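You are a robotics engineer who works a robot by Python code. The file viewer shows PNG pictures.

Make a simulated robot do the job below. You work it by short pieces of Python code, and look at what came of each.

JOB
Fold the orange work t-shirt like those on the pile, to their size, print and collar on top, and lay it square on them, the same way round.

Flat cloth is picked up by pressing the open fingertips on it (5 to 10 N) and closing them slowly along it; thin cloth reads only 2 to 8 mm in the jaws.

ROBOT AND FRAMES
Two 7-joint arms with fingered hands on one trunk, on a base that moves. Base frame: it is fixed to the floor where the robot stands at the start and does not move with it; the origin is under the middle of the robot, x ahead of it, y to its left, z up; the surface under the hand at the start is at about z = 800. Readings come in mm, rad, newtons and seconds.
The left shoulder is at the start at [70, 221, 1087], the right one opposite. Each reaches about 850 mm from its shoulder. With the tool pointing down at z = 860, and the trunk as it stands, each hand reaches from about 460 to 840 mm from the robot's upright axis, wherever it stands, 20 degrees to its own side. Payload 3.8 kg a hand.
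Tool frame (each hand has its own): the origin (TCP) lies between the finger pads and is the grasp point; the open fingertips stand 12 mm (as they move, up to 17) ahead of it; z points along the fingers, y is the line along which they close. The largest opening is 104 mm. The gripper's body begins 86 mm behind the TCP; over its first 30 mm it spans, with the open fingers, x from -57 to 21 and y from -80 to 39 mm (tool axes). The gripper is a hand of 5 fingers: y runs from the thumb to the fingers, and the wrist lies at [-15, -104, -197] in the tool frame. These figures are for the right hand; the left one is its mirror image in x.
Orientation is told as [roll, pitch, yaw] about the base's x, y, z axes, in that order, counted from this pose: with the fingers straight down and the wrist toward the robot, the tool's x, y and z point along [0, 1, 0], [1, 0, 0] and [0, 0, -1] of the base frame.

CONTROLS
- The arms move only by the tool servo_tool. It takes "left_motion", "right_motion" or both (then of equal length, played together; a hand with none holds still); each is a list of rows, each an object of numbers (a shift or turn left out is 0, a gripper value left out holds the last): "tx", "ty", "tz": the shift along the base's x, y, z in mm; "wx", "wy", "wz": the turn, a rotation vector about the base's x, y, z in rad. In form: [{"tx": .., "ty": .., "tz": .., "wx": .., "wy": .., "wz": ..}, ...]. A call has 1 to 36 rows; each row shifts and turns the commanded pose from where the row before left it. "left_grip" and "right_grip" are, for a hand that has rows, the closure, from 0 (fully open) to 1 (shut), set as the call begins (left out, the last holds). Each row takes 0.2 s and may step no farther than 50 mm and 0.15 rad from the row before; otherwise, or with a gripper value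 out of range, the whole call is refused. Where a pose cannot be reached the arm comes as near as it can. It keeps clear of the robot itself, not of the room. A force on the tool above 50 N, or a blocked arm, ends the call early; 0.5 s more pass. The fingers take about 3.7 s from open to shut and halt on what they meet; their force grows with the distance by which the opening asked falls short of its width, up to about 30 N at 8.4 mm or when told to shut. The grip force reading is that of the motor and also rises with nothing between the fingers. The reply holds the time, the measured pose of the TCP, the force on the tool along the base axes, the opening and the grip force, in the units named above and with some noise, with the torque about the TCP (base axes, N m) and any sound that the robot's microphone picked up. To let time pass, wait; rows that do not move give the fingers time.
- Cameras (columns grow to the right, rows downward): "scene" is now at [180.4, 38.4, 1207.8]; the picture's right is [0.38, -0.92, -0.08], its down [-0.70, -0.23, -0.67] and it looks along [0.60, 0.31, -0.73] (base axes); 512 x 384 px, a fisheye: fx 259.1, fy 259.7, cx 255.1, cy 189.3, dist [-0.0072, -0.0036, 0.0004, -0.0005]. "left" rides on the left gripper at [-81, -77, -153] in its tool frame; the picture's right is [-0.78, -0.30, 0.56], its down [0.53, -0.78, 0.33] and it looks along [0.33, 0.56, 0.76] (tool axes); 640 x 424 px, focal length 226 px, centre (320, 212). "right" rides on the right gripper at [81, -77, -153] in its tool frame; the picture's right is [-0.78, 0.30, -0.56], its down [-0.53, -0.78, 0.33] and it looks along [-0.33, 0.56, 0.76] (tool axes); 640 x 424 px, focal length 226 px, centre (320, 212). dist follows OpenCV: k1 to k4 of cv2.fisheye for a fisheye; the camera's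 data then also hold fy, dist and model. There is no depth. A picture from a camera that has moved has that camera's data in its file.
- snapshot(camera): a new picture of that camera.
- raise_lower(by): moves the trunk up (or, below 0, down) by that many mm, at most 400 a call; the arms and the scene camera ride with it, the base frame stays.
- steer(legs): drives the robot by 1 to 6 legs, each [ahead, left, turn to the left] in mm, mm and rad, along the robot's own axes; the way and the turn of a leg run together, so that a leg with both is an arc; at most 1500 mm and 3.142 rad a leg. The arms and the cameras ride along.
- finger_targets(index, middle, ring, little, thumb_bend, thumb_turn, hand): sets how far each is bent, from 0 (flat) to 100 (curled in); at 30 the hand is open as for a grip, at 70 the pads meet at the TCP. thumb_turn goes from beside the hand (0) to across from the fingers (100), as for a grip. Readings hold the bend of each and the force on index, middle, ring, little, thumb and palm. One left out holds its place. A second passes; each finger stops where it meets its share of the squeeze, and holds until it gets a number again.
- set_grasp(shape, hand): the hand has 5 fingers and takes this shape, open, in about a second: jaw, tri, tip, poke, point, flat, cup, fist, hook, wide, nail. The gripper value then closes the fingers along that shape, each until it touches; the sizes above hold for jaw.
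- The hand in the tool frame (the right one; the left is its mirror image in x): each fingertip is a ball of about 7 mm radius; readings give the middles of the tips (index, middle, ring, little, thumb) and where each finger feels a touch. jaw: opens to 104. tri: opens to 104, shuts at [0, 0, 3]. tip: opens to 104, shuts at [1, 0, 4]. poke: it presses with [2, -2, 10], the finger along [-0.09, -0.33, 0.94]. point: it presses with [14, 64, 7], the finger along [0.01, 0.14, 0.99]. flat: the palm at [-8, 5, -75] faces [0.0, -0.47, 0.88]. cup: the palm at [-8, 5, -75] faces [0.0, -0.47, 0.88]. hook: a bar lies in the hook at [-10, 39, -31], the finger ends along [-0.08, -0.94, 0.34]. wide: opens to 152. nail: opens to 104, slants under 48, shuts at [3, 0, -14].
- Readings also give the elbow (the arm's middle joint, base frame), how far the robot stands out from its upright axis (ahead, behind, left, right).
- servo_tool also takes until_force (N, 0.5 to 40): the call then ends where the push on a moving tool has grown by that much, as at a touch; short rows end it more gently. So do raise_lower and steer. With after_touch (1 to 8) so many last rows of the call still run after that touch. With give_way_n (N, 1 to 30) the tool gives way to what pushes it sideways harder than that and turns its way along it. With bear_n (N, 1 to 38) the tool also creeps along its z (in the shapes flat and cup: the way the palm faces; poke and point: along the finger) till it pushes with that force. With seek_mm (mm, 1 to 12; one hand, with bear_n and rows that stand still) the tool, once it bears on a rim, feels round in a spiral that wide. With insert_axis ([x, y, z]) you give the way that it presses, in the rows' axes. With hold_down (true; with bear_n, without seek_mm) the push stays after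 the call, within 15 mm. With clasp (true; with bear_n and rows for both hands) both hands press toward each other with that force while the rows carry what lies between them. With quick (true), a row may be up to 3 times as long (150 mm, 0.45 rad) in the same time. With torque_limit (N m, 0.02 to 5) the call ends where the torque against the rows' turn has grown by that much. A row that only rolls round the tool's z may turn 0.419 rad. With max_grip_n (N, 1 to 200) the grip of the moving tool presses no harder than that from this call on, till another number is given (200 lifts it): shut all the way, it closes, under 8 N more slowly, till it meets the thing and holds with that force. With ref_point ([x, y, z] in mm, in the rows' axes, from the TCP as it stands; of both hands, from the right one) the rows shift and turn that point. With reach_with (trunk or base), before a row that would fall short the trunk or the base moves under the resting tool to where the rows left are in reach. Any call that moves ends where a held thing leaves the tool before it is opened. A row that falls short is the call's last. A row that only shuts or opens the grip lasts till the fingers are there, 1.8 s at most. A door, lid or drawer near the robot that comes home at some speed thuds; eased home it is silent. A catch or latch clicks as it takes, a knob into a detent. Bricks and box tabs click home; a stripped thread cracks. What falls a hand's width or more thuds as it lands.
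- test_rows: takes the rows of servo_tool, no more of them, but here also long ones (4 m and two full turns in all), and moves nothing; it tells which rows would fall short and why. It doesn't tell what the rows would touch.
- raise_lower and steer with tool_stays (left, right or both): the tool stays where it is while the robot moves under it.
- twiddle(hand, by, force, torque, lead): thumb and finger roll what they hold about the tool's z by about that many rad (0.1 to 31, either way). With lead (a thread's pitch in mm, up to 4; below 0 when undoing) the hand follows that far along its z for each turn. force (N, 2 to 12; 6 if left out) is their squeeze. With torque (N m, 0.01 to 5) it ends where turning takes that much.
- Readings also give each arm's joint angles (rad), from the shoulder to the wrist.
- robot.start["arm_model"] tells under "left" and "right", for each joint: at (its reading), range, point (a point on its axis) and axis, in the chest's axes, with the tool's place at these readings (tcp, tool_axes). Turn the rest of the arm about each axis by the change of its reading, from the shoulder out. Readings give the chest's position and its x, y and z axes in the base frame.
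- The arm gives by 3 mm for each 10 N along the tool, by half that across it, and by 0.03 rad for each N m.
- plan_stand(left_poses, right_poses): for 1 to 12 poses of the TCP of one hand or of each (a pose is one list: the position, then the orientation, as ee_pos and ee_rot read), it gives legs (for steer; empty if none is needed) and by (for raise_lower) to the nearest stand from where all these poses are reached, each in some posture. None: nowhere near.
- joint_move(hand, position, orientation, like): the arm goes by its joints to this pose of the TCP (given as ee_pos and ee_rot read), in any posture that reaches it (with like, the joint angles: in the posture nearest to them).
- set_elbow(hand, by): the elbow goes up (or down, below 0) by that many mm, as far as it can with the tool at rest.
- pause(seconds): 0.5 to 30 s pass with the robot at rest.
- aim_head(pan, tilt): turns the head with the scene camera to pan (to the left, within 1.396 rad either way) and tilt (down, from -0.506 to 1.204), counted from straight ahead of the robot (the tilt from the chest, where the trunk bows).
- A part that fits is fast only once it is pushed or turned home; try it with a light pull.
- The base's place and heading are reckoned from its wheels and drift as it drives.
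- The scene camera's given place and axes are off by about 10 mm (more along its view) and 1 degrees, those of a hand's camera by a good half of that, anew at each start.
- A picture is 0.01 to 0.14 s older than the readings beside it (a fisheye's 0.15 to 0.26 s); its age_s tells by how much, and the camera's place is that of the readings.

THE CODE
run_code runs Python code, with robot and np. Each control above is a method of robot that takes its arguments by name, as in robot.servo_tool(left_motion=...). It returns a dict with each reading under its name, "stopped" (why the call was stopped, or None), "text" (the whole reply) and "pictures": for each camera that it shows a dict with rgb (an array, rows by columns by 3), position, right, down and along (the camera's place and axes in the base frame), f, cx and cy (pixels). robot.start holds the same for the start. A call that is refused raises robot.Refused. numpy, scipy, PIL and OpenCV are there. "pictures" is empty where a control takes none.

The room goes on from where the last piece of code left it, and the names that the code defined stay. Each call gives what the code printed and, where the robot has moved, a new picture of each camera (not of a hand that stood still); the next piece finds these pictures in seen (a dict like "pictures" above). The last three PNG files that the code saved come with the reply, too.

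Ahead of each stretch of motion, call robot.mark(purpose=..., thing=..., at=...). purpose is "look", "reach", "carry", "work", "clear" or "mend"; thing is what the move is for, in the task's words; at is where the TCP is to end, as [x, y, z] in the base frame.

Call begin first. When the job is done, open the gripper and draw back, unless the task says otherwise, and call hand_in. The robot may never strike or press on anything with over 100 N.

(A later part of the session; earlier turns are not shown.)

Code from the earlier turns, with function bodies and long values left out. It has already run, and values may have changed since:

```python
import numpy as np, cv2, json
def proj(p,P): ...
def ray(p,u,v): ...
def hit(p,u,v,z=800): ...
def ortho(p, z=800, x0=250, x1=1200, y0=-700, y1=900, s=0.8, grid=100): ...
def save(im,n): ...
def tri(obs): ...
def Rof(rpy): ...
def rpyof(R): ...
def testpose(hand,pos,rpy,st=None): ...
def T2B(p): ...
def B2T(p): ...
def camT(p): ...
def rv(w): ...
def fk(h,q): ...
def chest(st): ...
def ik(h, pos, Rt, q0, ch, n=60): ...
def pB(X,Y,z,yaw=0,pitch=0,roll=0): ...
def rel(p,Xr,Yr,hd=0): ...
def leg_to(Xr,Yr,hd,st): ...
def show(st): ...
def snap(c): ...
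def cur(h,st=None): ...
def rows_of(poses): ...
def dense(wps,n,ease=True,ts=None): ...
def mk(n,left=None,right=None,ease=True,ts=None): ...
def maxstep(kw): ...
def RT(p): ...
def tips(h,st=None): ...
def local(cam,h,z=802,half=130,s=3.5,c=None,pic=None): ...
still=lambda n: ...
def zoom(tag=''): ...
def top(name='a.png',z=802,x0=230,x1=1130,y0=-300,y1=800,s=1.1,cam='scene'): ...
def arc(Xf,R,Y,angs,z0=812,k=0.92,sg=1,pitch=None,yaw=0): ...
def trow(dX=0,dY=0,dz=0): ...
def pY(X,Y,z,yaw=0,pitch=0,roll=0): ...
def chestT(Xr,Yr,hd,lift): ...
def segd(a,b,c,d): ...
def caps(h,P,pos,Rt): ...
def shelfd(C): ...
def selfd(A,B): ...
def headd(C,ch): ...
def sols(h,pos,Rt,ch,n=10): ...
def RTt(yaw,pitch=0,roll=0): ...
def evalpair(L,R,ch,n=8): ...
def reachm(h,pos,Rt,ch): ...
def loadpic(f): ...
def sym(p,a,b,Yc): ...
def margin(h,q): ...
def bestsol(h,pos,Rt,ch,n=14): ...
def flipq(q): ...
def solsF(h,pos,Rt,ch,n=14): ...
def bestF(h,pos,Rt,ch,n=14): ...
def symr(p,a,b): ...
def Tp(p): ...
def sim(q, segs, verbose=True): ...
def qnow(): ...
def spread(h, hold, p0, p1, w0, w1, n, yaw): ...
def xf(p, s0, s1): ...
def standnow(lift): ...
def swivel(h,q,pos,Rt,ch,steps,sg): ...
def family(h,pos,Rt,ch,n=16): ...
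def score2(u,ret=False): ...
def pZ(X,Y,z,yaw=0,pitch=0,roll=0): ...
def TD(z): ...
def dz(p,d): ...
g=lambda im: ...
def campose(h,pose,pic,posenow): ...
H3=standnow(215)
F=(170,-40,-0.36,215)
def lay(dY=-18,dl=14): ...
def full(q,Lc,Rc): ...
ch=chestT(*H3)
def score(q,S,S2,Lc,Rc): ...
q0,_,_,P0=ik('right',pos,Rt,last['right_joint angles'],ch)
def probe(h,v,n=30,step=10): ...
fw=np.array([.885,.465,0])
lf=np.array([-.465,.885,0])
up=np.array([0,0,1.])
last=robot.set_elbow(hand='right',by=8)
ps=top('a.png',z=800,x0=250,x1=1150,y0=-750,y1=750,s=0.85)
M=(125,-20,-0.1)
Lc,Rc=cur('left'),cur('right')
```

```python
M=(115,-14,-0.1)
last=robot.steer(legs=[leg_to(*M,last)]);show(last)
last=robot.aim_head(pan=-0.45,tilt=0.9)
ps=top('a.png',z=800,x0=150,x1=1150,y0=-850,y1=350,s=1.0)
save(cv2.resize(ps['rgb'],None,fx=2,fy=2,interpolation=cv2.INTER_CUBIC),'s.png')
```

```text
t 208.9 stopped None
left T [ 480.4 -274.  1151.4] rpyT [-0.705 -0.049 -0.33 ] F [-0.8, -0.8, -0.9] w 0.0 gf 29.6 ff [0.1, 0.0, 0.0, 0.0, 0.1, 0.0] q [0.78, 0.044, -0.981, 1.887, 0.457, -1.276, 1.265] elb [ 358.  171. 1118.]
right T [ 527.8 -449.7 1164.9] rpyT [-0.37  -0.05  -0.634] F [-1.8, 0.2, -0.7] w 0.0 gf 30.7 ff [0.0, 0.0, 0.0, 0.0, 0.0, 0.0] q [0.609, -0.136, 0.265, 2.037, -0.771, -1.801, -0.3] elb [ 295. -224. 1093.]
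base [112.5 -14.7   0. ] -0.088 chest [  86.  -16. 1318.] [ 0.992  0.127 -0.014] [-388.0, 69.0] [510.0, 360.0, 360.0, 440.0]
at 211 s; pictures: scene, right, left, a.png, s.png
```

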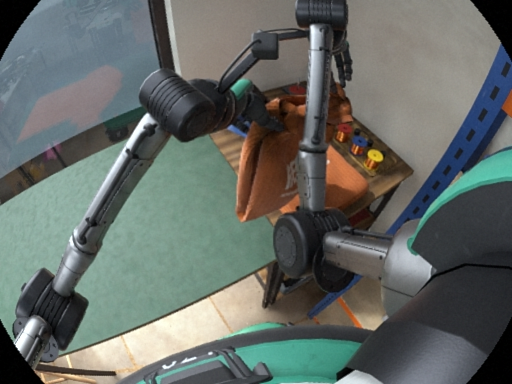

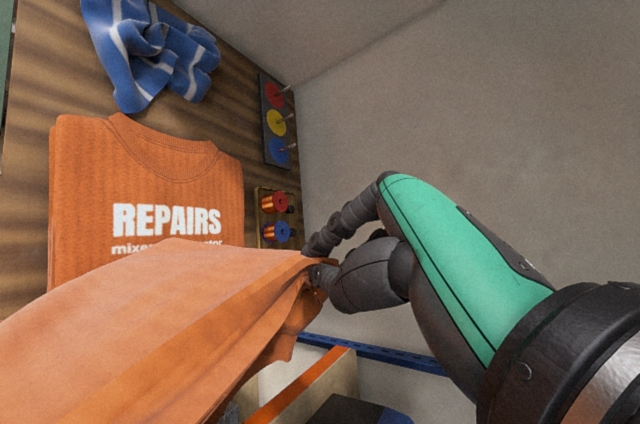

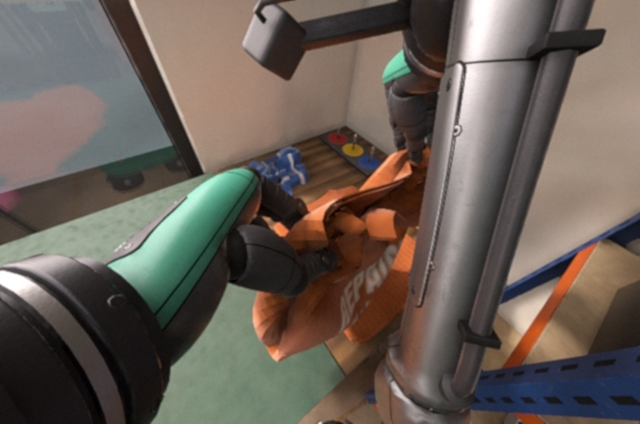

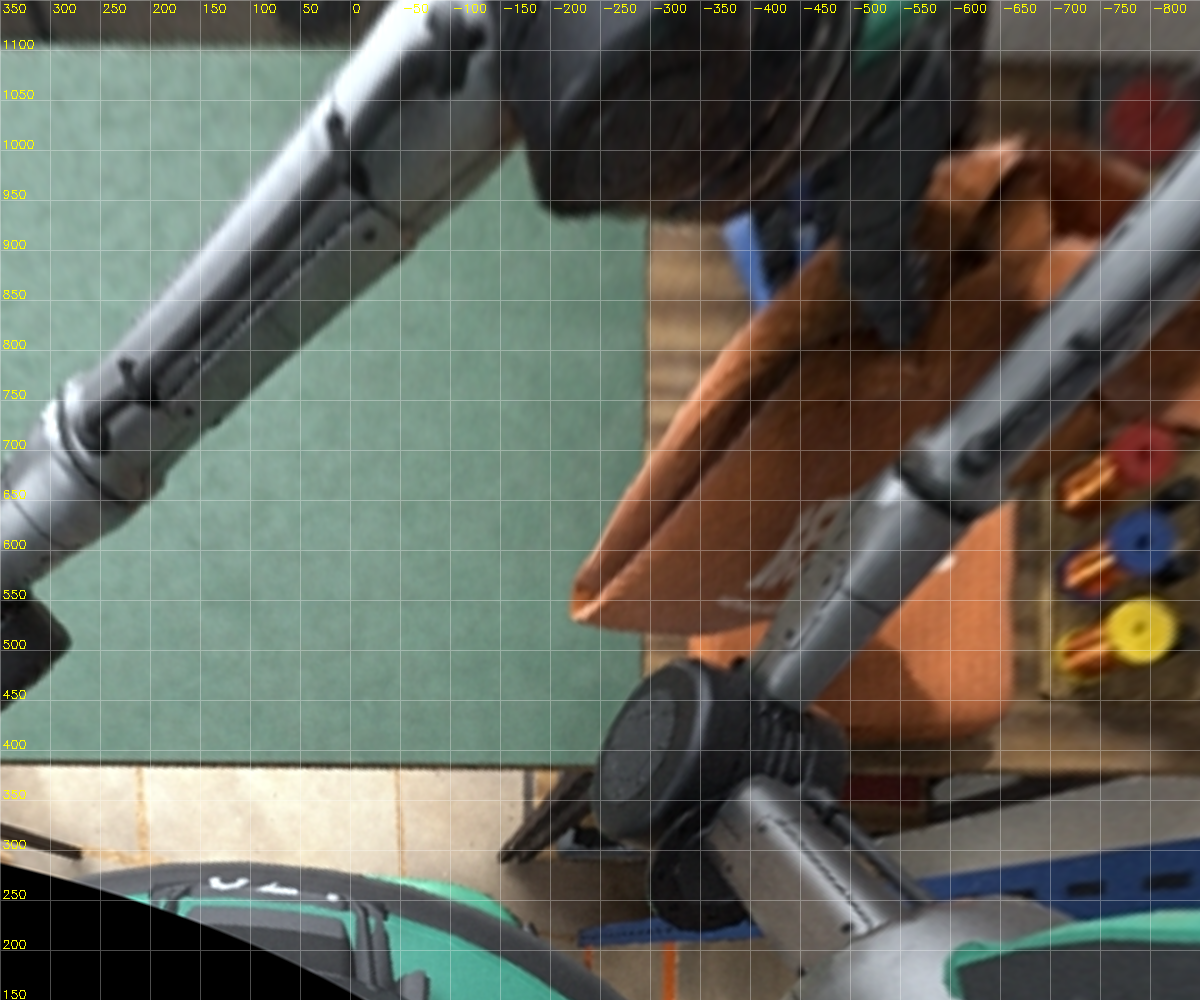

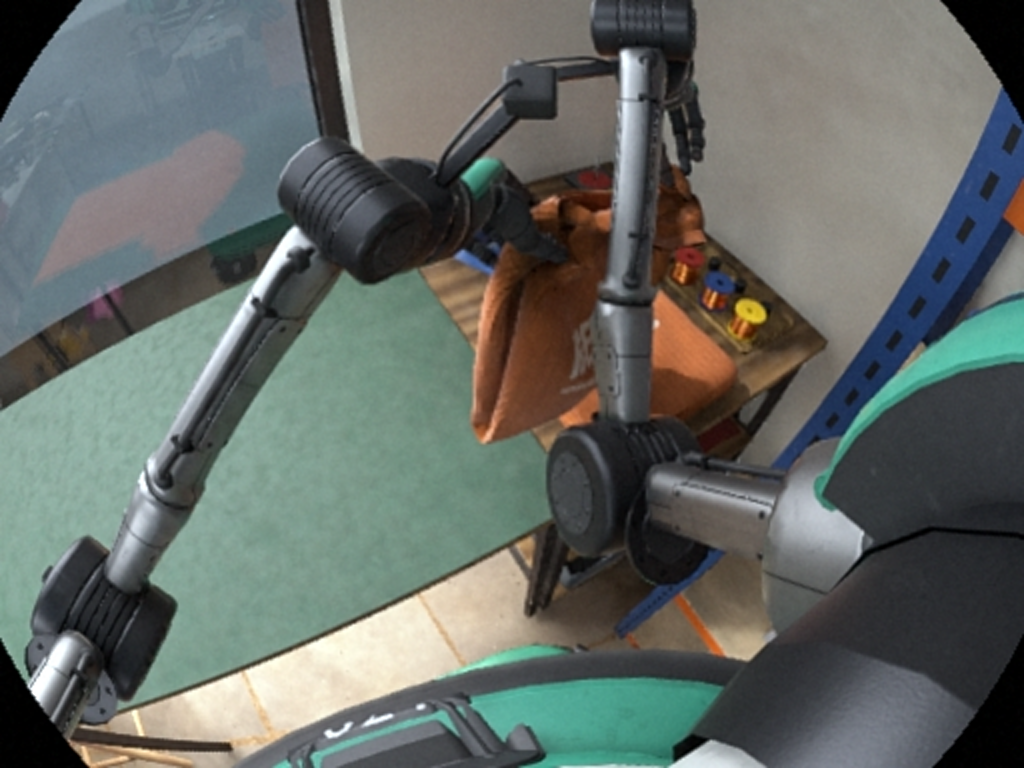

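```python
pr_M=snap('right');pl_M=snap('left');ps_M=snap('scene')
cr,cl,cs=camT(pr_M),camT(pl_M),camT(ps_M)
save(ortho(cr,z=846,x0=400,x1=850,y0=-700,y1=-250,s=2.4,grid=25),'a.png')
save(ortho(cs,z=846,x0=350,x1=800,y0=-700,y1=-250,s=2.4,grid=25),'b.png')
save(ortho(cl,z=846,x0=150,x1=800,y0=-750,y1=-250,s=1.8,grid=50),'c.png')
print('post foot',hit(cs,309,317,0).round(),'leg foot',hit(cs,265,307,0).round(),cr['position'])
```

```text
post foot [ 233. -440.    0.] leg foot [ 414. -267.    0.] [ 539.42852601 -294.57650164 1273.5       ]
at 211 s; pictures: a.png, b.png, c.png
```

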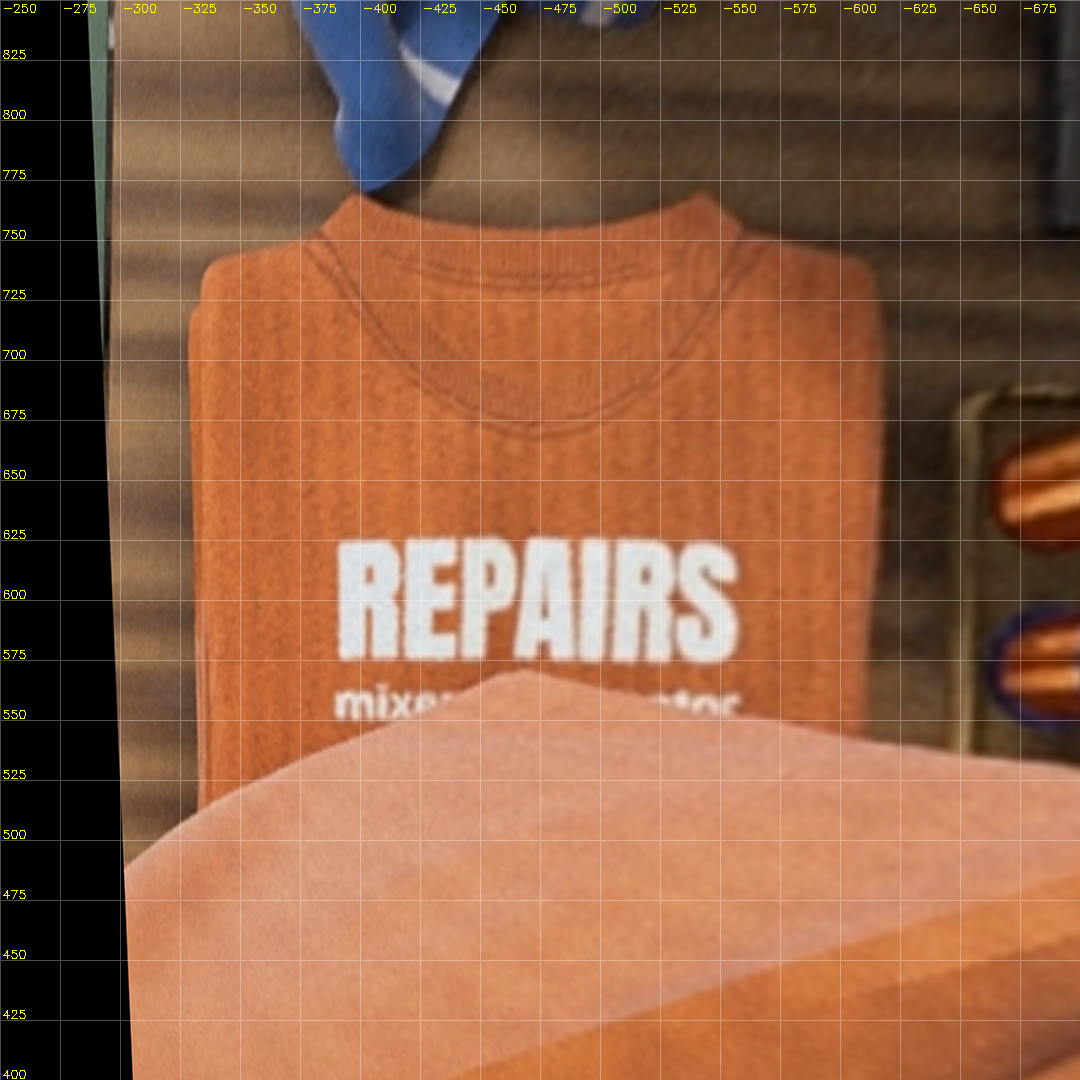

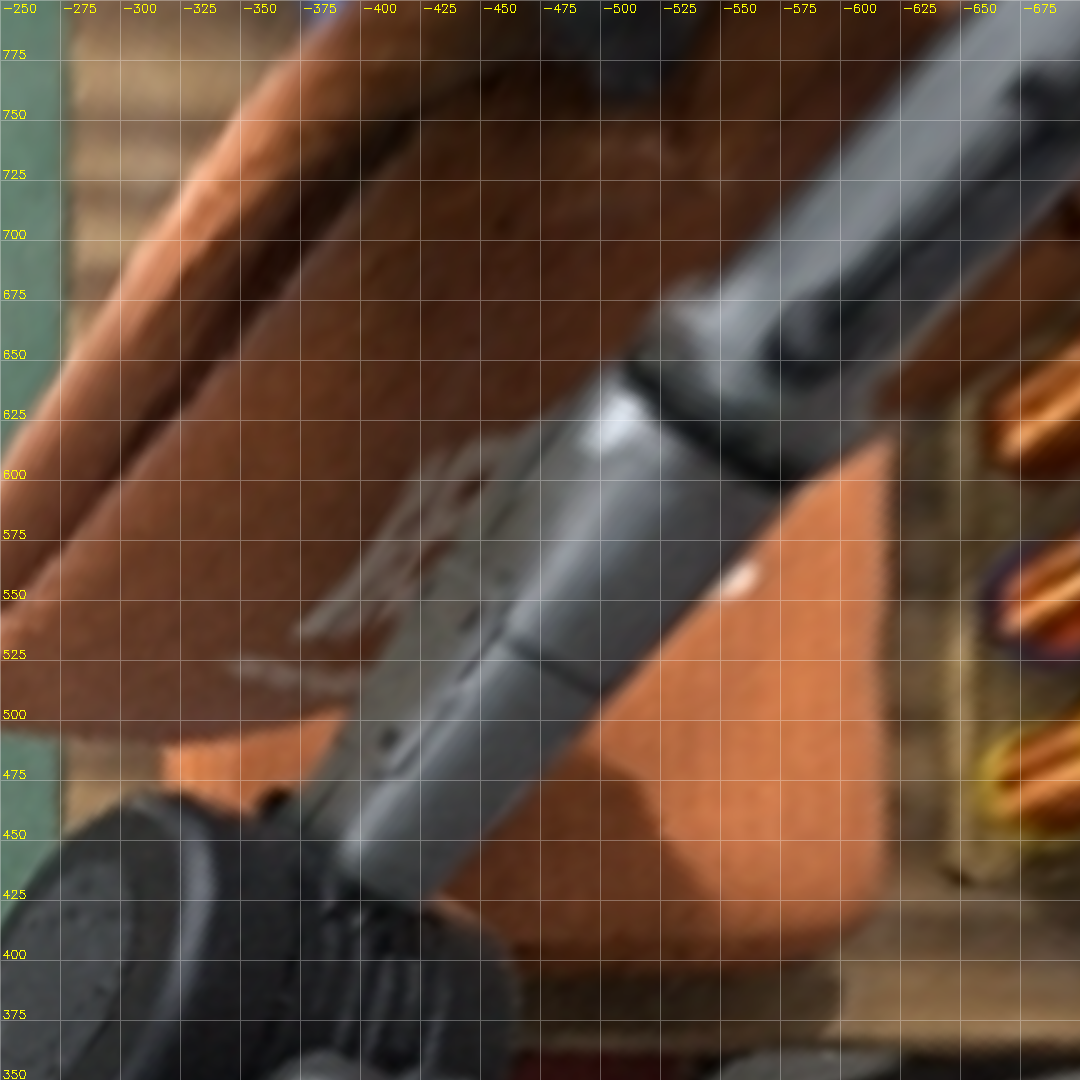

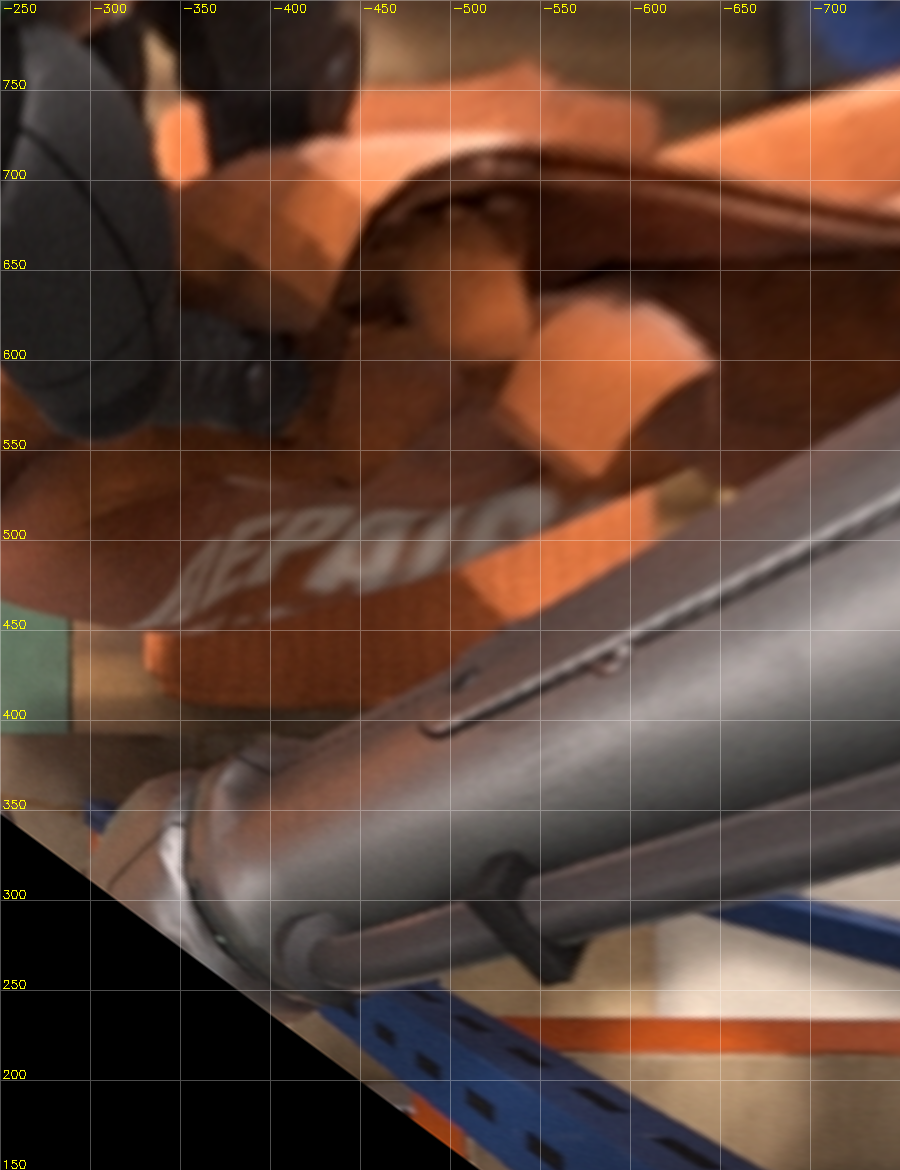

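```python
cL,res=tri([(cs,241,221),(cl,277,361)]);print(cL,res)
cR=hit(cr,172,238,898);print(cR.round())
Lp,Rp=B2T(last['left_ee_pos']),B2T(last['right_ee_pos']);u=(Rp-Lp)*[1,1,0];u/=np.linalg.norm(u);nn=np.array([-u[1],u[0],0])
uv=lambda x:(round((x-Lp)@u),round((x-Lp)@nn),round(x[2]))
print('L',uv(cL),'R',uv(cR),'Rtcp',uv(Rp))
print('bottom edge scene',[uv(hit(cs,a,b,900)) for a,b in ((250,219),(262,215),(275,209),(288,203),(299,197))])
print('edge left cam',[uv(hit(cl,a,b,900)) for a,b in ((290,356),(310,348),(325,342))])
print('edge right cam',[uv(hit(cr,a,b,900)) for a,b in ((130,256),(90,273),(50,292),(0,322))])
def shelfd(C):
    m=1e9
    for a,b,r in C.values():
        A=a+(b-a)*np.linspace(0,1,14)[:,None]
        dx=A[:,0]-256;dy=A[:,1]+438
        d=np.where((dx<0)&(dy<0),np.maximum(dx,dy),np.hypot(np.maximum(dx,0),np.maximum(dy,0)))
        m=min(m,d.min()-r)
    return m
SM=standnow(215);Lc,Rc=cur('left'),cur('right');out=[]
for S in [(162,-40,-.36,215),(162,-40,-.36,275),(162,-20,-.36,215),(162,-60,-.36,215),(162,-30,-.28,215)]:
  c=chestT(*S);S0=S[:3]+(215,)
  pl0=pY(402,-403,1086,-.6,-.05,-.7);posl,Rl=Tp(pl0);ql,e1,e2,Pl=ik('left',posl,Rl,last['left_joint angles'],c);CL=caps('left',Pl,posl,Rl)
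  for yaw in (-.7,-.9,-1.1):
    for pit in (-.05,.1,.25):
      for rol in (-.2,-.37,-.55,-.75):
        p=pY(390,-585,1098,yaw,pit,rol);q=np.array(last['right_joint angles'])
        for w in dense([xf(Rc,SM,S0),p],3)[1:]:
            pos,Rt=Tp(w);q,ep,er,P=ik('right',pos,Rt,q,c)
        C=caps('right',P,pos,Rt);out.append((round(shelfd(C)),round(selfd(C,CL)),round(margin('right',q),2),round(ep+300*er,1),S,yaw,pit,rol,P[5].round().tolist(),P[3].round().tolist()))
for o in sorted([o for o in out if o[2]>.05 and o[1]>5],key=lambda o:-min(o[0],o[1]+15))[:16]: print(o)
```

```text
[ 475.2 -201.8  899.6] [array([2.2, 0.2]), array([-3.5,  0.1])]
[ 566. -446.  898.]
L (-71, 14, 900) R (189, 37, 898) Rtcp (182, 0, 1165)
bottom edge scene [(-55, 6, 900), (-27, -6, 900), (8, -18, 900), (44, -29, 900), (79, -38, 900)]
edge left cam [(-50, -2, 900), (-22, -19, 900), (0, -32, 900)]
edge right cam [(135, 30, 900), (95, 25, 900), (63, 19, 900), (30, 7, 900)]
(46, 33, np.float64(0.06), np.float64(0.0), (162, -60, -0.36, 215), -1.1, 0.25, -0.37, [416.0, -511.0, 1307.0], [268.0, -310.0, 1092.0])
(47, 31, np.float64(0.1), np.float64(0.0), (162, -30, -0.28, 215), -0.9, 0.25, -0.37, [401.0, -507.0, 1307.0], [273.0, -300.0, 1086.0])
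(50, 30, np.float64(0.13), np.float64(0.0), (162, -40, -0.36, 215), -0.9, 0.25, -0.55, [425.0, -484.0, 1294.0], [251.0, -303.0, 1082.0])
(50, 30, np.float64(0.09), np.float64(0.0), (162, -40, -0.36, 215), -1.1, 0.25, -0.37, [416.0, -511.0, 1307.0], [271.0, -303.0, 1097.0])
(45, 30, np.float64(0.13), np.float64(0.0), (162, -20, -0.36, 215), -0.9, 0.25, -0.37, [401.0, -507.0, 1307.0], [264.0, -295.0, 1095.0])
(45, 32, np.float64(0.11), np.float64(0.0), (162, -60, -0.36, 215), -0.9, 0.25, -0.55, [425.0, -484.0, 1294.0], [248.0, -311.0, 1077.0])
(45, 32, np.float64(0.15), np.float64(0.0), (162, -30, -0.28, 215), -0.7, 0.25, -0.55, [404.0, -479.0, 1294.0], [247.0, -298.0, 1069.0])
(47, 29, np.float64(0.18), np.float64(0.0), (162, -60, -0.36, 215), -1.1, 0.1, -0.37, [403.0, -483.0, 1297.0], [250.0, -292.0, 1076.0])
(45, 28, np.float64(0.19), np.float64(0.0), (162, -20, -0.36, 215), -0.7, 0.25, -0.55, [404.0, -479.0, 1294.0], [241.0, -293.0, 1077.0])
(43, 29, np.float64(0.21), np.float64(0.0), (162, -30, -0.28, 215), -0.9, 0.1, -0.37, [382.0, -483.0, 1297.0], [254.0, -281.0, 1070.0])
(42, 28, np.float64(0.11), np.float64(0.0), (162, -20, -0.36, 215), -1.1, 0.25, -0.2, [388.0, -527.0, 1314.0], [280.0, -294.0, 1108.0])
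(46, 27, np.float64(0.22), np.float64(0.0), (162, -60, -0.36, 215), -0.9, 0.1, -0.55, [407.0, -461.0, 1284.0], [228.0, -295.0, 1063.0])
(42, 28, np.float64(0.19), np.float64(0.0), (162, -30, -0.28, 215), -1.1, 0.1, -0.2, [374.0, -499.0, 1304.0], [273.0, -278.0, 1081.0])
(41, 35, np.float64(0.1), np.float64(0.0), (162, -40, -0.36, 215), -0.9, 0.25, -0.37, [401.0, -507.0, 1307.0], [262.0, -302.0, 1090.0])
(41, 26, np.float64(0.24), np.float64(0.0), (162, -20, -0.36, 215), -0.9, 0.1, -0.37, [382.0, -483.0, 1297.0], [247.0, -277.0, 1078.0])
(55, 26, np.float64(0.16), np.float64(0.0), (162, -20, -0.36, 215), -0.9, 0.25, -0.55, [425.0, -484.0, 1294.0], [253.0, -294.0, 1087.0])
at 211 s; pictures: none, as the robot has not moved
```

```python
F=(162,-38,-0.35,215)
c=chestT(*F);pos,Rt=Tp(xf(Rc,SM,F));q,_,_,P=ik('right',pos,Rt,last['right_joint angles'],c);print(pos.round(),P[3].round(),P[5].round(),shelfd(caps('right',P,pos,Rt)))
last=robot.steer(legs=[leg_to(*F[:3],last)]);show(last)
pr=snap('right');pl=snap('left');ps=snap('scene');cr,cl,cs=camT(pr),camT(pl),camT(ps)
save(ortho(cr,z=846,x0=380,x1=830,y0=-700,y1=-250,s=2.2,grid=25),'a.png')
save(ortho(cs,z=846,x0=330,x1=780,y0=-700,y1=-250,s=2.2,grid=25),'b.png')
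save(ortho(cl,z=846,x0=150,x1=800,y0=-750,y1=-250,s=1.6,grid=50),'c.png')
```

```text
[ 450. -565. 1165.] [ 279. -284. 1098.] [ 424. -441. 1349.] 80.83709110797892
t 212.1 stopped None
left T [ 450.7 -382.5 1152.1] rpyT [-0.705 -0.051 -0.592] F [-1.1, -0.3, -0.7] w 0.0 gf 29.9 ff [0.1, 0.1, 0.1, 0.0, 0.0, 0.0] q [0.78, 0.044, -0.981, 1.887, 0.457, -1.276, 1.265] elb [ 449.   77. 1118.]
right T [ 451.3 -564.2 1165.8] rpyT [-0.372 -0.053 -0.896] F [-1.2, 0.6, -0.7] w 0.0 gf 30.1 ff [0.0, 0.1, 0.1, 0.1, 0.1, 0.0] q [0.609, -0.136, 0.265, 2.037, -0.773, -1.801, -0.3] elb [ 285. -287. 1093.]
base [159.9 -41.1   0. ] -0.345 chest [ 136.  -31. 1318.] [ 0.991 -0.133 -0.013] [-388.0, 69.0] [510.0, 340.0, 340.0, 430.0]
at 213 s; pictures: scene, right, left, a.png, b.png, c.png
```

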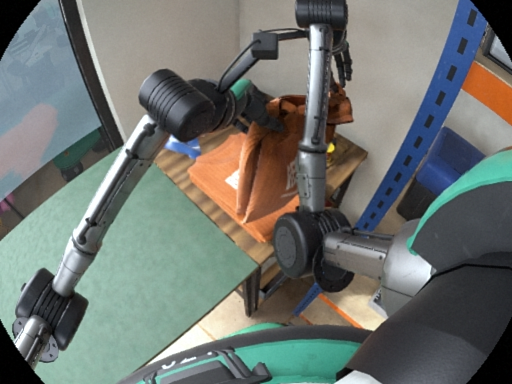

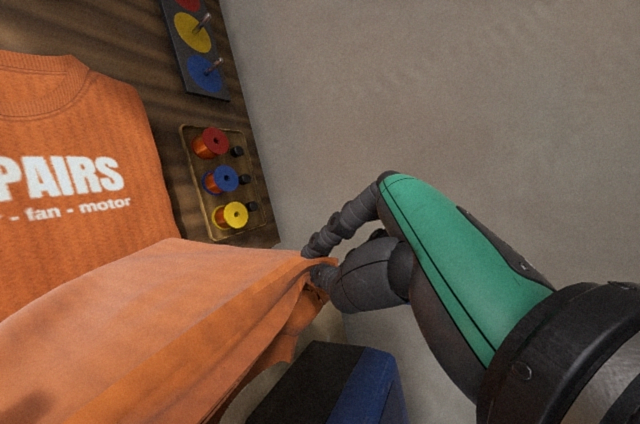

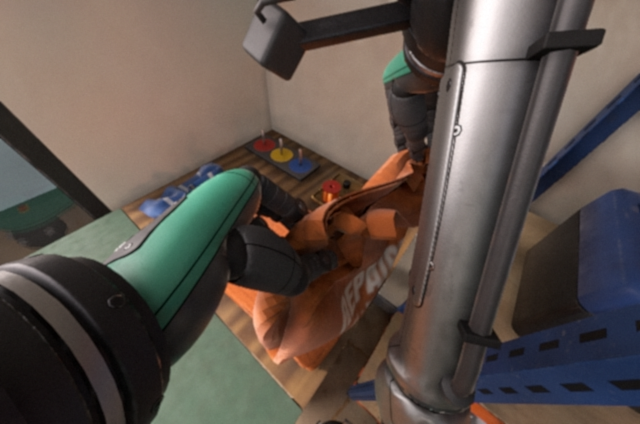

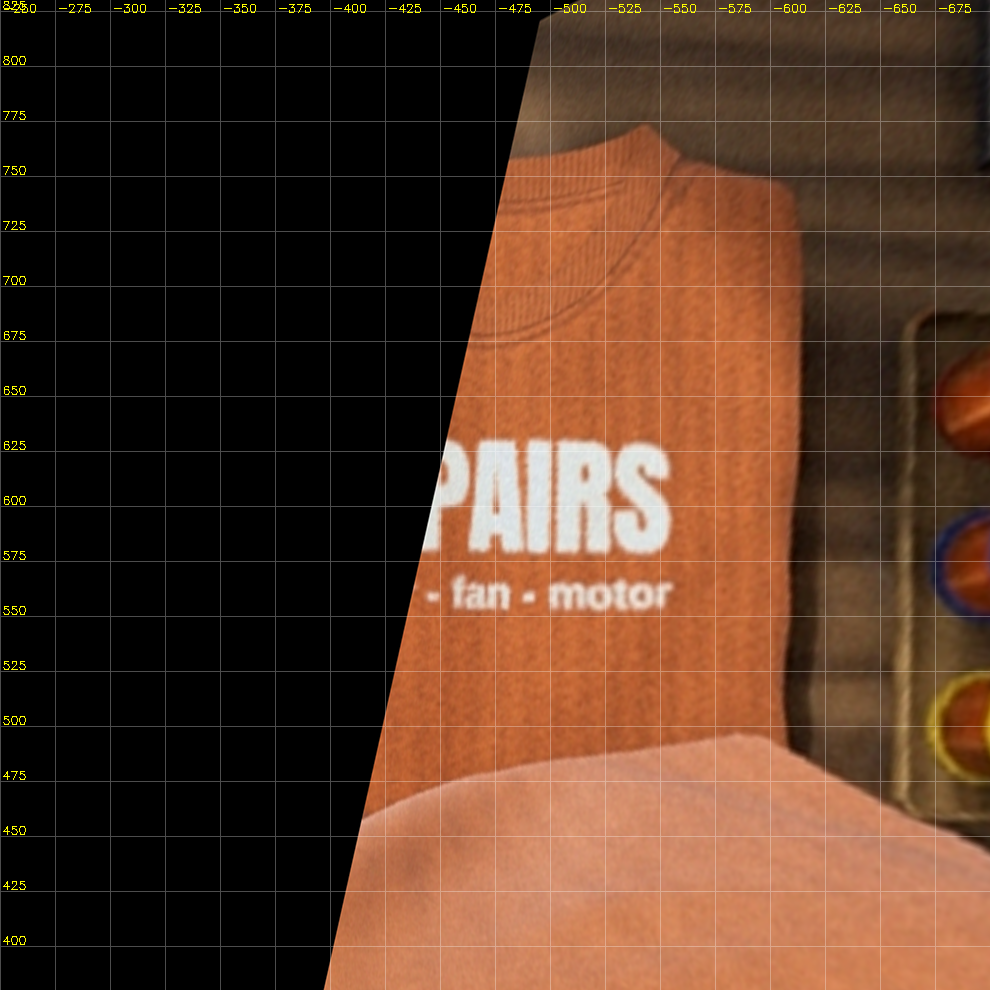

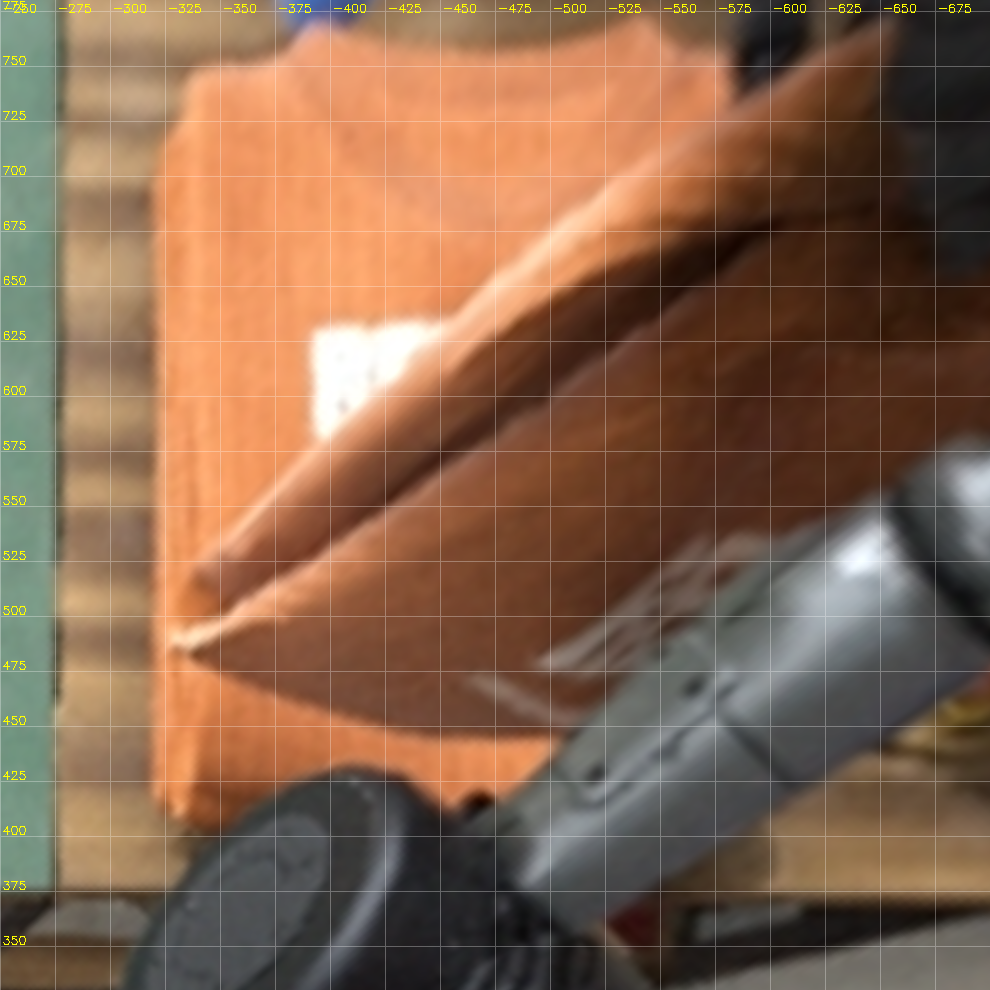

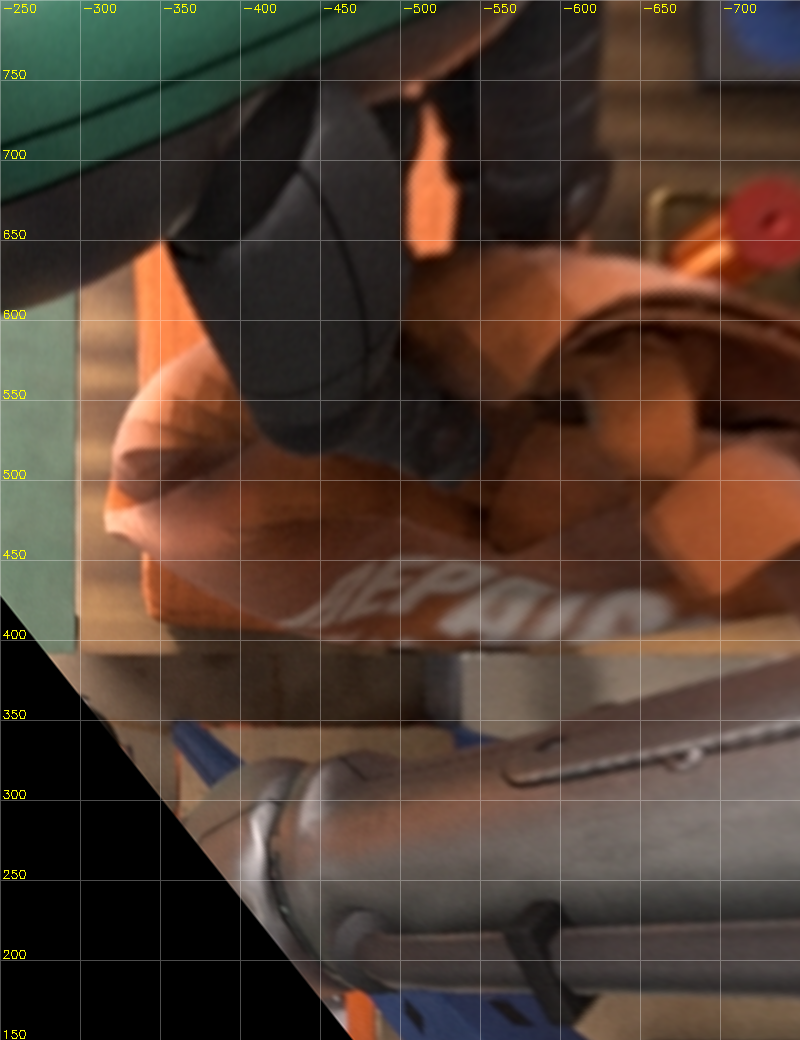

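```python
F=standnow(215);c=chestT(*F);print(np.round(F,2),c[0].round(),B2T(last['chest position']).round())
TL=pY(404,-409,1088,-.6,-.05,-.7);TRr=pY(394,-591,1100,-.9,.18,-.5)
A1=pY(450,-409,1062,-.58,-.05,-.65);B1=pY(448,-591,1078,-.85,.15,-.45)
A2=pY(535,-406,980,-.52,-.05,-.55);B2=pY(545,-588,995,-.7,.05,-.3)
for lift in (215,150,100):
  for eL,eR in (((-.45,-.1,-.4),(-.5,-.05,-.15)),((-.45,-.3,-.5),(-.5,-.25,-.25))):
    A3=pY(652,-401,885,*eL);B3=pY(672,-583,888,*eR);S=F[:3]+(lift,)
    print('lift',lift,eL,eR)
    q=sim(qnow(),[(F,F,dense([cur('left'),TL],5),dense([cur('right'),TRr],5)),(F,F,dense([TL,A1,A2],8),dense([TRr,B1,B2],8))],verbose=(lift==215 and eL[1]==-.1))
    q=sim(q,[(F,S,dense([A2,A2],4),dense([B2,B2],4)),(S,S,dense([A2,A3],6),dense([B2,B3],6))])
```

```text
[159.91 -41.11  -0.34 215.  ] [ 124.  -28. 1317.] [ 136.  -31. 1318.]
lift 215 (-0.45, -0.1, -0.4) (-0.5, -0.05, -0.15)
{'mg': 0.18, 'err': 0.41, 'shelf': 47.04, 'self': 27.36, 'head': 192.49, 'elz': 1100.93} 
   L [ 0.66 -0.01 -1.12  1.78  0.32 -1.14  1.32] [ 410.   73. 1101.]  R [ 0.5  -0.06  0.37  1.93 -0.75 -1.83 -0.42] [ 250. -300. 1079.]
{'mg': 0.18, 'err': 0.34, 'shelf': 47.04, 'self': 9.42, 'head': 214.24, 'elz': 1100.93} 
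   L [ 0.73  0.   -1.1   1.34  0.36 -0.89  1.16] [ 425.   72. 1115.]  R [ 0.55 -0.12  0.39  1.49 -0.55 -1.36 -0.18] [ 266. -288. 1089.]
{'mg': 0.28, 'err': 0.01, 'shelf': 75.74, 'self': 15.52, 'head': 269.11, 'elz': 1114.59} 
   L [ 0.73  0.   -1.1   1.34  0.36 -0.89  1.16] [ 425.   72. 1115.]  R [ 0.55 -0.12  0.39  1.49 -0.55 -1.36 -0.18] [ 266. -288. 1089.]
{'mg': 0.14, 'err': 0.25, 'shelf': 31.71, 'self': 15.52, 'head': 210.69, 'elz': 1114.59} 
   L [ 0.9  -0.26 -1.11  0.5   0.44 -0.48  0.95] [ 417.   -5. 1162.]  R [ 0.83  0.01  0.4   0.64 -0.39 -0.75 -0.09] [ 306. -344. 1146.]
lift 215 (-0.45, -0.3, -0.5) (-0.5, -0.25, -0.25)
{'mg': 0.28, 'err': 0.01, 'shelf': 75.74, 'self': 15.52, 'head': 269.11, 'elz': 1114.59} 
   L [ 0.73  0.   -1.1   1.34  0.36 -0.89  1.16] [ 425.   72. 1115.]  R [ 0.55 -0.12  0.39  1.49 -0.55 -1.36 -0.18] [ 266. -288. 1089.]
{'mg': 0.24, 'err': 0.29, 'shelf': 51.84, 'self': 15.52, 'head': 241.7, 'elz': 1113.48} 
   L [ 0.75 -0.16 -1.05  0.68  0.   -0.3   1.23] [ 409.   28. 1125.]  R [ 0.64 -0.05  0.34  0.86 -0.51 -0.59  0.03] [ 279. -313. 1106.]
lift 150 (-0.45, -0.1, -0.4) (-0.5, -0.05, -0.15)
{'mg': 0.27, 'err': 0.01, 'shelf': 71.42, 'self': 14.32, 'head': 259.46, 'elz': 1052.56} 
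   L [ 0.83  0.02 -1.05  1.54  0.37 -1.09  1.18] [ 452.   66. 1053.]  R [ 0.66 -0.13  0.36  1.66 -0.55 -1.54 -0.26] [ 295. -297. 1028.]
{'mg': 0.27, 'err': 0.03, 'shelf': 55.2, 'self': 15.24, 'head': 240.15, 'elz': 1052.56} 
   L [ 0.92 -0.07 -1.07  1.    0.34 -0.8   1.05] [ 456.   37. 1074.]  R [ 0.79 -0.07  0.4   1.06 -0.34 -1.03 -0.2 ] [ 314. -321. 1053.]
lift 150 (-0.45, -0.3, -0.5) (-0.5, -0.25, -0.25)
{'mg': 0.27, 'err': 0.01, 'shelf': 71.42, 'self': 14.32, 'head': 259.46, 'elz': 1052.56} 
   L [ 0.83  0.02 -1.05  1.54  0.37 -1.09  1.18] [ 452.   66. 1053.]  R [ 0.66 -0.13  0.36  1.66 -0.55 -1.54 -0.26] [ 295. -297. 1028.]
{'mg': 0.26, 'err': 0.04, 'shelf': 68.04, 'self': 15.24, 'head': 259.46, 'elz': 1044.89} 
   L [ 0.79  0.   -1.06  1.12  0.08 -0.59  1.2 ] [ 444.   65. 1045.]  R [ 0.62 -0.11  0.33  1.23 -0.41 -0.83 -0.13] [ 285. -298. 1021.]
lift 100 (-0.45, -0.1, -0.4) (-0.5, -0.05, -0.15)
{'mg': 0.27, 'err': 0.04, 'shelf': 68.63, 'self': 14.35, 'head': 221.9, 'elz': 987.12} 
   L [ 0.92 -0.   -1.01  1.64  0.39 -1.24  1.19] [ 473.   54. 1009.]  R [ 0.78 -0.11  0.34  1.74 -0.57 -1.69 -0.32] [ 321. -310.  987.]
{'mg': 0.27, 'err': 0.03, 'shelf': 66.98, 'self': 19.68, 'head': 221.9, 'elz': 986.47} 
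   L [ 0.97 -0.02 -1.03  1.21  0.34 -0.97  1.07] [ 479.   45. 1021.]  R [ 0.83 -0.1   0.4   1.26 -0.34 -1.2  -0.25] [ 330. -317.  998.]
lift 100 (-0.45, -0.3, -0.5) (-0.5, -0.25, -0.25)
{'mg': 0.27, 'err': 0.04, 'shelf': 68.63, 'self': 14.35, 'head': 221.9, 'elz': 987.12} 
   L [ 0.92 -0.   -1.01  1.64  0.39 -1.24  1.19] [ 473.   54. 1009.]  R [ 0.78 -0.11  0.34  1.74 -0.57 -1.69 -0.32] [ 321. -310.  987.]
{'mg': 0.26, 'err': 0.03, 'shelf': 68.63, 'self': 20.06, 'head': 221.9, 'elz': 987.12} 
   L [ 0.86  0.06 -1.04  1.33  0.13 -0.76  1.18] [467.  75. 994.]  R [ 0.67 -0.13  0.32  1.42 -0.39 -1.   -0.2 ] [ 299. -295.  966.]
at 213 s; pictures: none, as the robot has not moved
```

```python
def chestT(Xr,Yr,hd,lift):
    L=[-100,0,140,215,285]
    fx=np.interp(lift,L,[60,29,-17,-26,-35]);z=np.interp(lift,L,[995,1098,1241,1318,1388]);tl=np.interp(lift,L,[.32,.209,.056,.014,-.02])
    Rz=Rof([0,0,hd]);return np.array([Xr,Yr,0])+Rz@np.array([fx,0,z]),Rz@Rof([0,tl,0])
TL=pY(404,-409,1088,-.68,-.05,-.78);TRr=pY(394,-591,1100,-.9,.18,-.47)
A1=pY(450,-409,1062,-.68,-.03,-.75);B1=pY(448,-591,1078,-.85,.18,-.4)
A2=pY(535,-406,980,-.62,0,-.68);B2=pY(545,-588,995,-.72,.12,-.25)
A3=pY(652,-401,885,-.45,.12,-.45);B3=pY(672,-583,888,-.5,.15,-.08);S=F[:3]+(90,)
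q=sim(qnow(),[(F,F,dense([cur('left'),TL],5),dense([cur('right'),TRr],5)),(F,F,dense([TL,A1,A2],8),dense([TRr,B1,B2],8)),(F,S,dense([A2,A2],4),dense([B2,B2],4)),(S,S,dense([A2,A3],6),dense([B2,B3],6))])
kw=mk(8,left=[TL],right=[TRr]);print(maxstep(kw),robot.test_rows(**kw)['text'][:80])
```

```text
{'mg': 0.16, 'err': 0.35, 'shelf': 47.25, 'self': 37.81, 'head': 177.13, 'elz': 1091.34} 
   L [ 0.65  0.03 -1.09  1.8   0.41 -1.04  1.23] [ 417.   83. 1091.]  R [ 0.52 -0.07  0.39  1.98 -0.73 -1.85 -0.43] [ 257. -301. 1075.]
{'mg': 0.16, 'err': 0.36, 'shelf': 47.25, 'self': 37.43, 'head': 216.61, 'elz': 1091.34} 
   L [ 0.74  0.05 -1.06  1.34  0.61 -0.79  0.97] [ 437.   81. 1109.]  R [ 0.62 -0.13  0.43  1.49 -0.53 -1.44 -0.2 ] [ 283. -293. 1093.]
{'mg': 0.24, 'err': 0.04, 'shelf': 67.8, 'self': 48.35, 'head': 234.41, 'elz': 993.49} 
   L [ 0.94  0.05 -0.96  1.62  0.61 -1.13  1.1 ] [ 481.   67. 1000.]  R [ 0.87 -0.1   0.38  1.68 -0.57 -1.77 -0.32] [ 336. -319.  993.]
{'mg': 0.24, 'err': 0.05, 'shelf': 63.79, 'self': 49.77, 'head': 221.81, 'elz': 993.49} 
   L [ 1.09 -0.08 -0.98  1.06  0.61 -1.07  0.97] [ 489.   25. 1037.]  R [ 1.04 -0.06  0.46  1.02 -0.37 -1.36 -0.25] [ 358. -344. 1031.]
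{'left_motion': (np.float64(12.7), np.float64(0.018)), 'right_motion': (np.float64(13.8), np.float64(0.038))} every row is in reach
left fingertips at the last pose, as now bent (base frame)
at 213 s; pictures: scene
```

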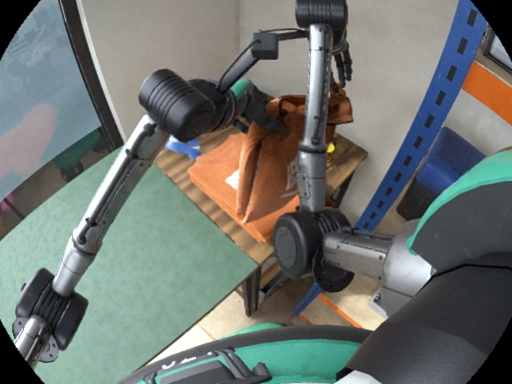

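```python
robot.mark(purpose='carry',thing='folded orange t-shirt onto the pile',at=[float(v) for v in T2B([662,-492,886])])
TL0=pY(402,-409,1106,-.68,-.05,-.78);TR0=pY(394,-591,1119,-.9,.16,-.47)
sim(qnow(),[(F,F,dense([cur('left'),TL0],5),dense([cur('right'),TR0],5))])
kw=mk(9,left=[TL0],right=[TR0]);print(maxstep(kw),robot.test_rows(**kw)['text'][:80])
last=robot.servo_tool(**kw);show(last)
pr=snap('right');pl=snap('left');ps=snap('scene');cr,cl,cs=camT(pr),camT(pl),camT(ps)
save(ortho(cr,z=846,x0=330,x1=780,y0=-700,y1=-250,s=2.2,grid=25),'a.png')
save(ortho(cs,z=846,x0=330,x1=780,y0=-700,y1=-250,s=2.2,grid=25),'b.png')
save(ortho(cl,z=846,x0=250,x1=700,y0=-700,y1=-250,s=2.2,grid=25),'c.png')
```

```text
{'mg': 0.13, 'err': 0.32, 'shelf': 48.47, 'self': 35.68, 'head': 177.13, 'elz': 1096.2} 
   L [ 0.68  0.02 -1.07  1.82  0.42 -1.09  1.24] [ 420.   77. 1096.]  R [ 0.55 -0.06  0.38  2.   -0.74 -1.88 -0.45] [ 263. -306. 1081.]
{'left_motion': (np.float64(9.8), np.float64(0.016)), 'right_motion': (np.float64(10.7), np.float64(0.032))} every row is in reach
left fingertips at the last pose, as now bent (base frame)
t 215.7 stopped None
left T [ 402.9 -410.2 1105.7] rpyT [-0.778 -0.048 -0.676] F [-1.0, -0.7, -0.1] w 0.0 gf 30.3 ff [0.0, 0.0, 0.1, 0.0, 0.0, 0.0] q [0.674, 0.012, -1.073, 1.829, 0.414, -1.096, 1.25] elb [ 422.   75. 1095.]
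right T [ 395.4 -592.4 1118.4] rpyT [-0.473  0.166 -0.903] F [-1.7, 0.5, 0.0] w 0.0 gf 30.0 ff [0.1, 0.0, 0.1, 0.1, 0.0, 0.0] q [0.515, 0.052, 0.311, 1.991, -0.637, -1.946, -0.365] elb [ 247. -333. 1075.]
base [160.3 -41.4   0. ] -0.345 chest [ 138.  -33. 1318.] [ 0.991 -0.133 -0.014] [-388.0, 69.0] [480.0, 340.0, 340.0, 480.0]
at 216 s; pictures: scene, right, left, a.png, b.png, c.png
```

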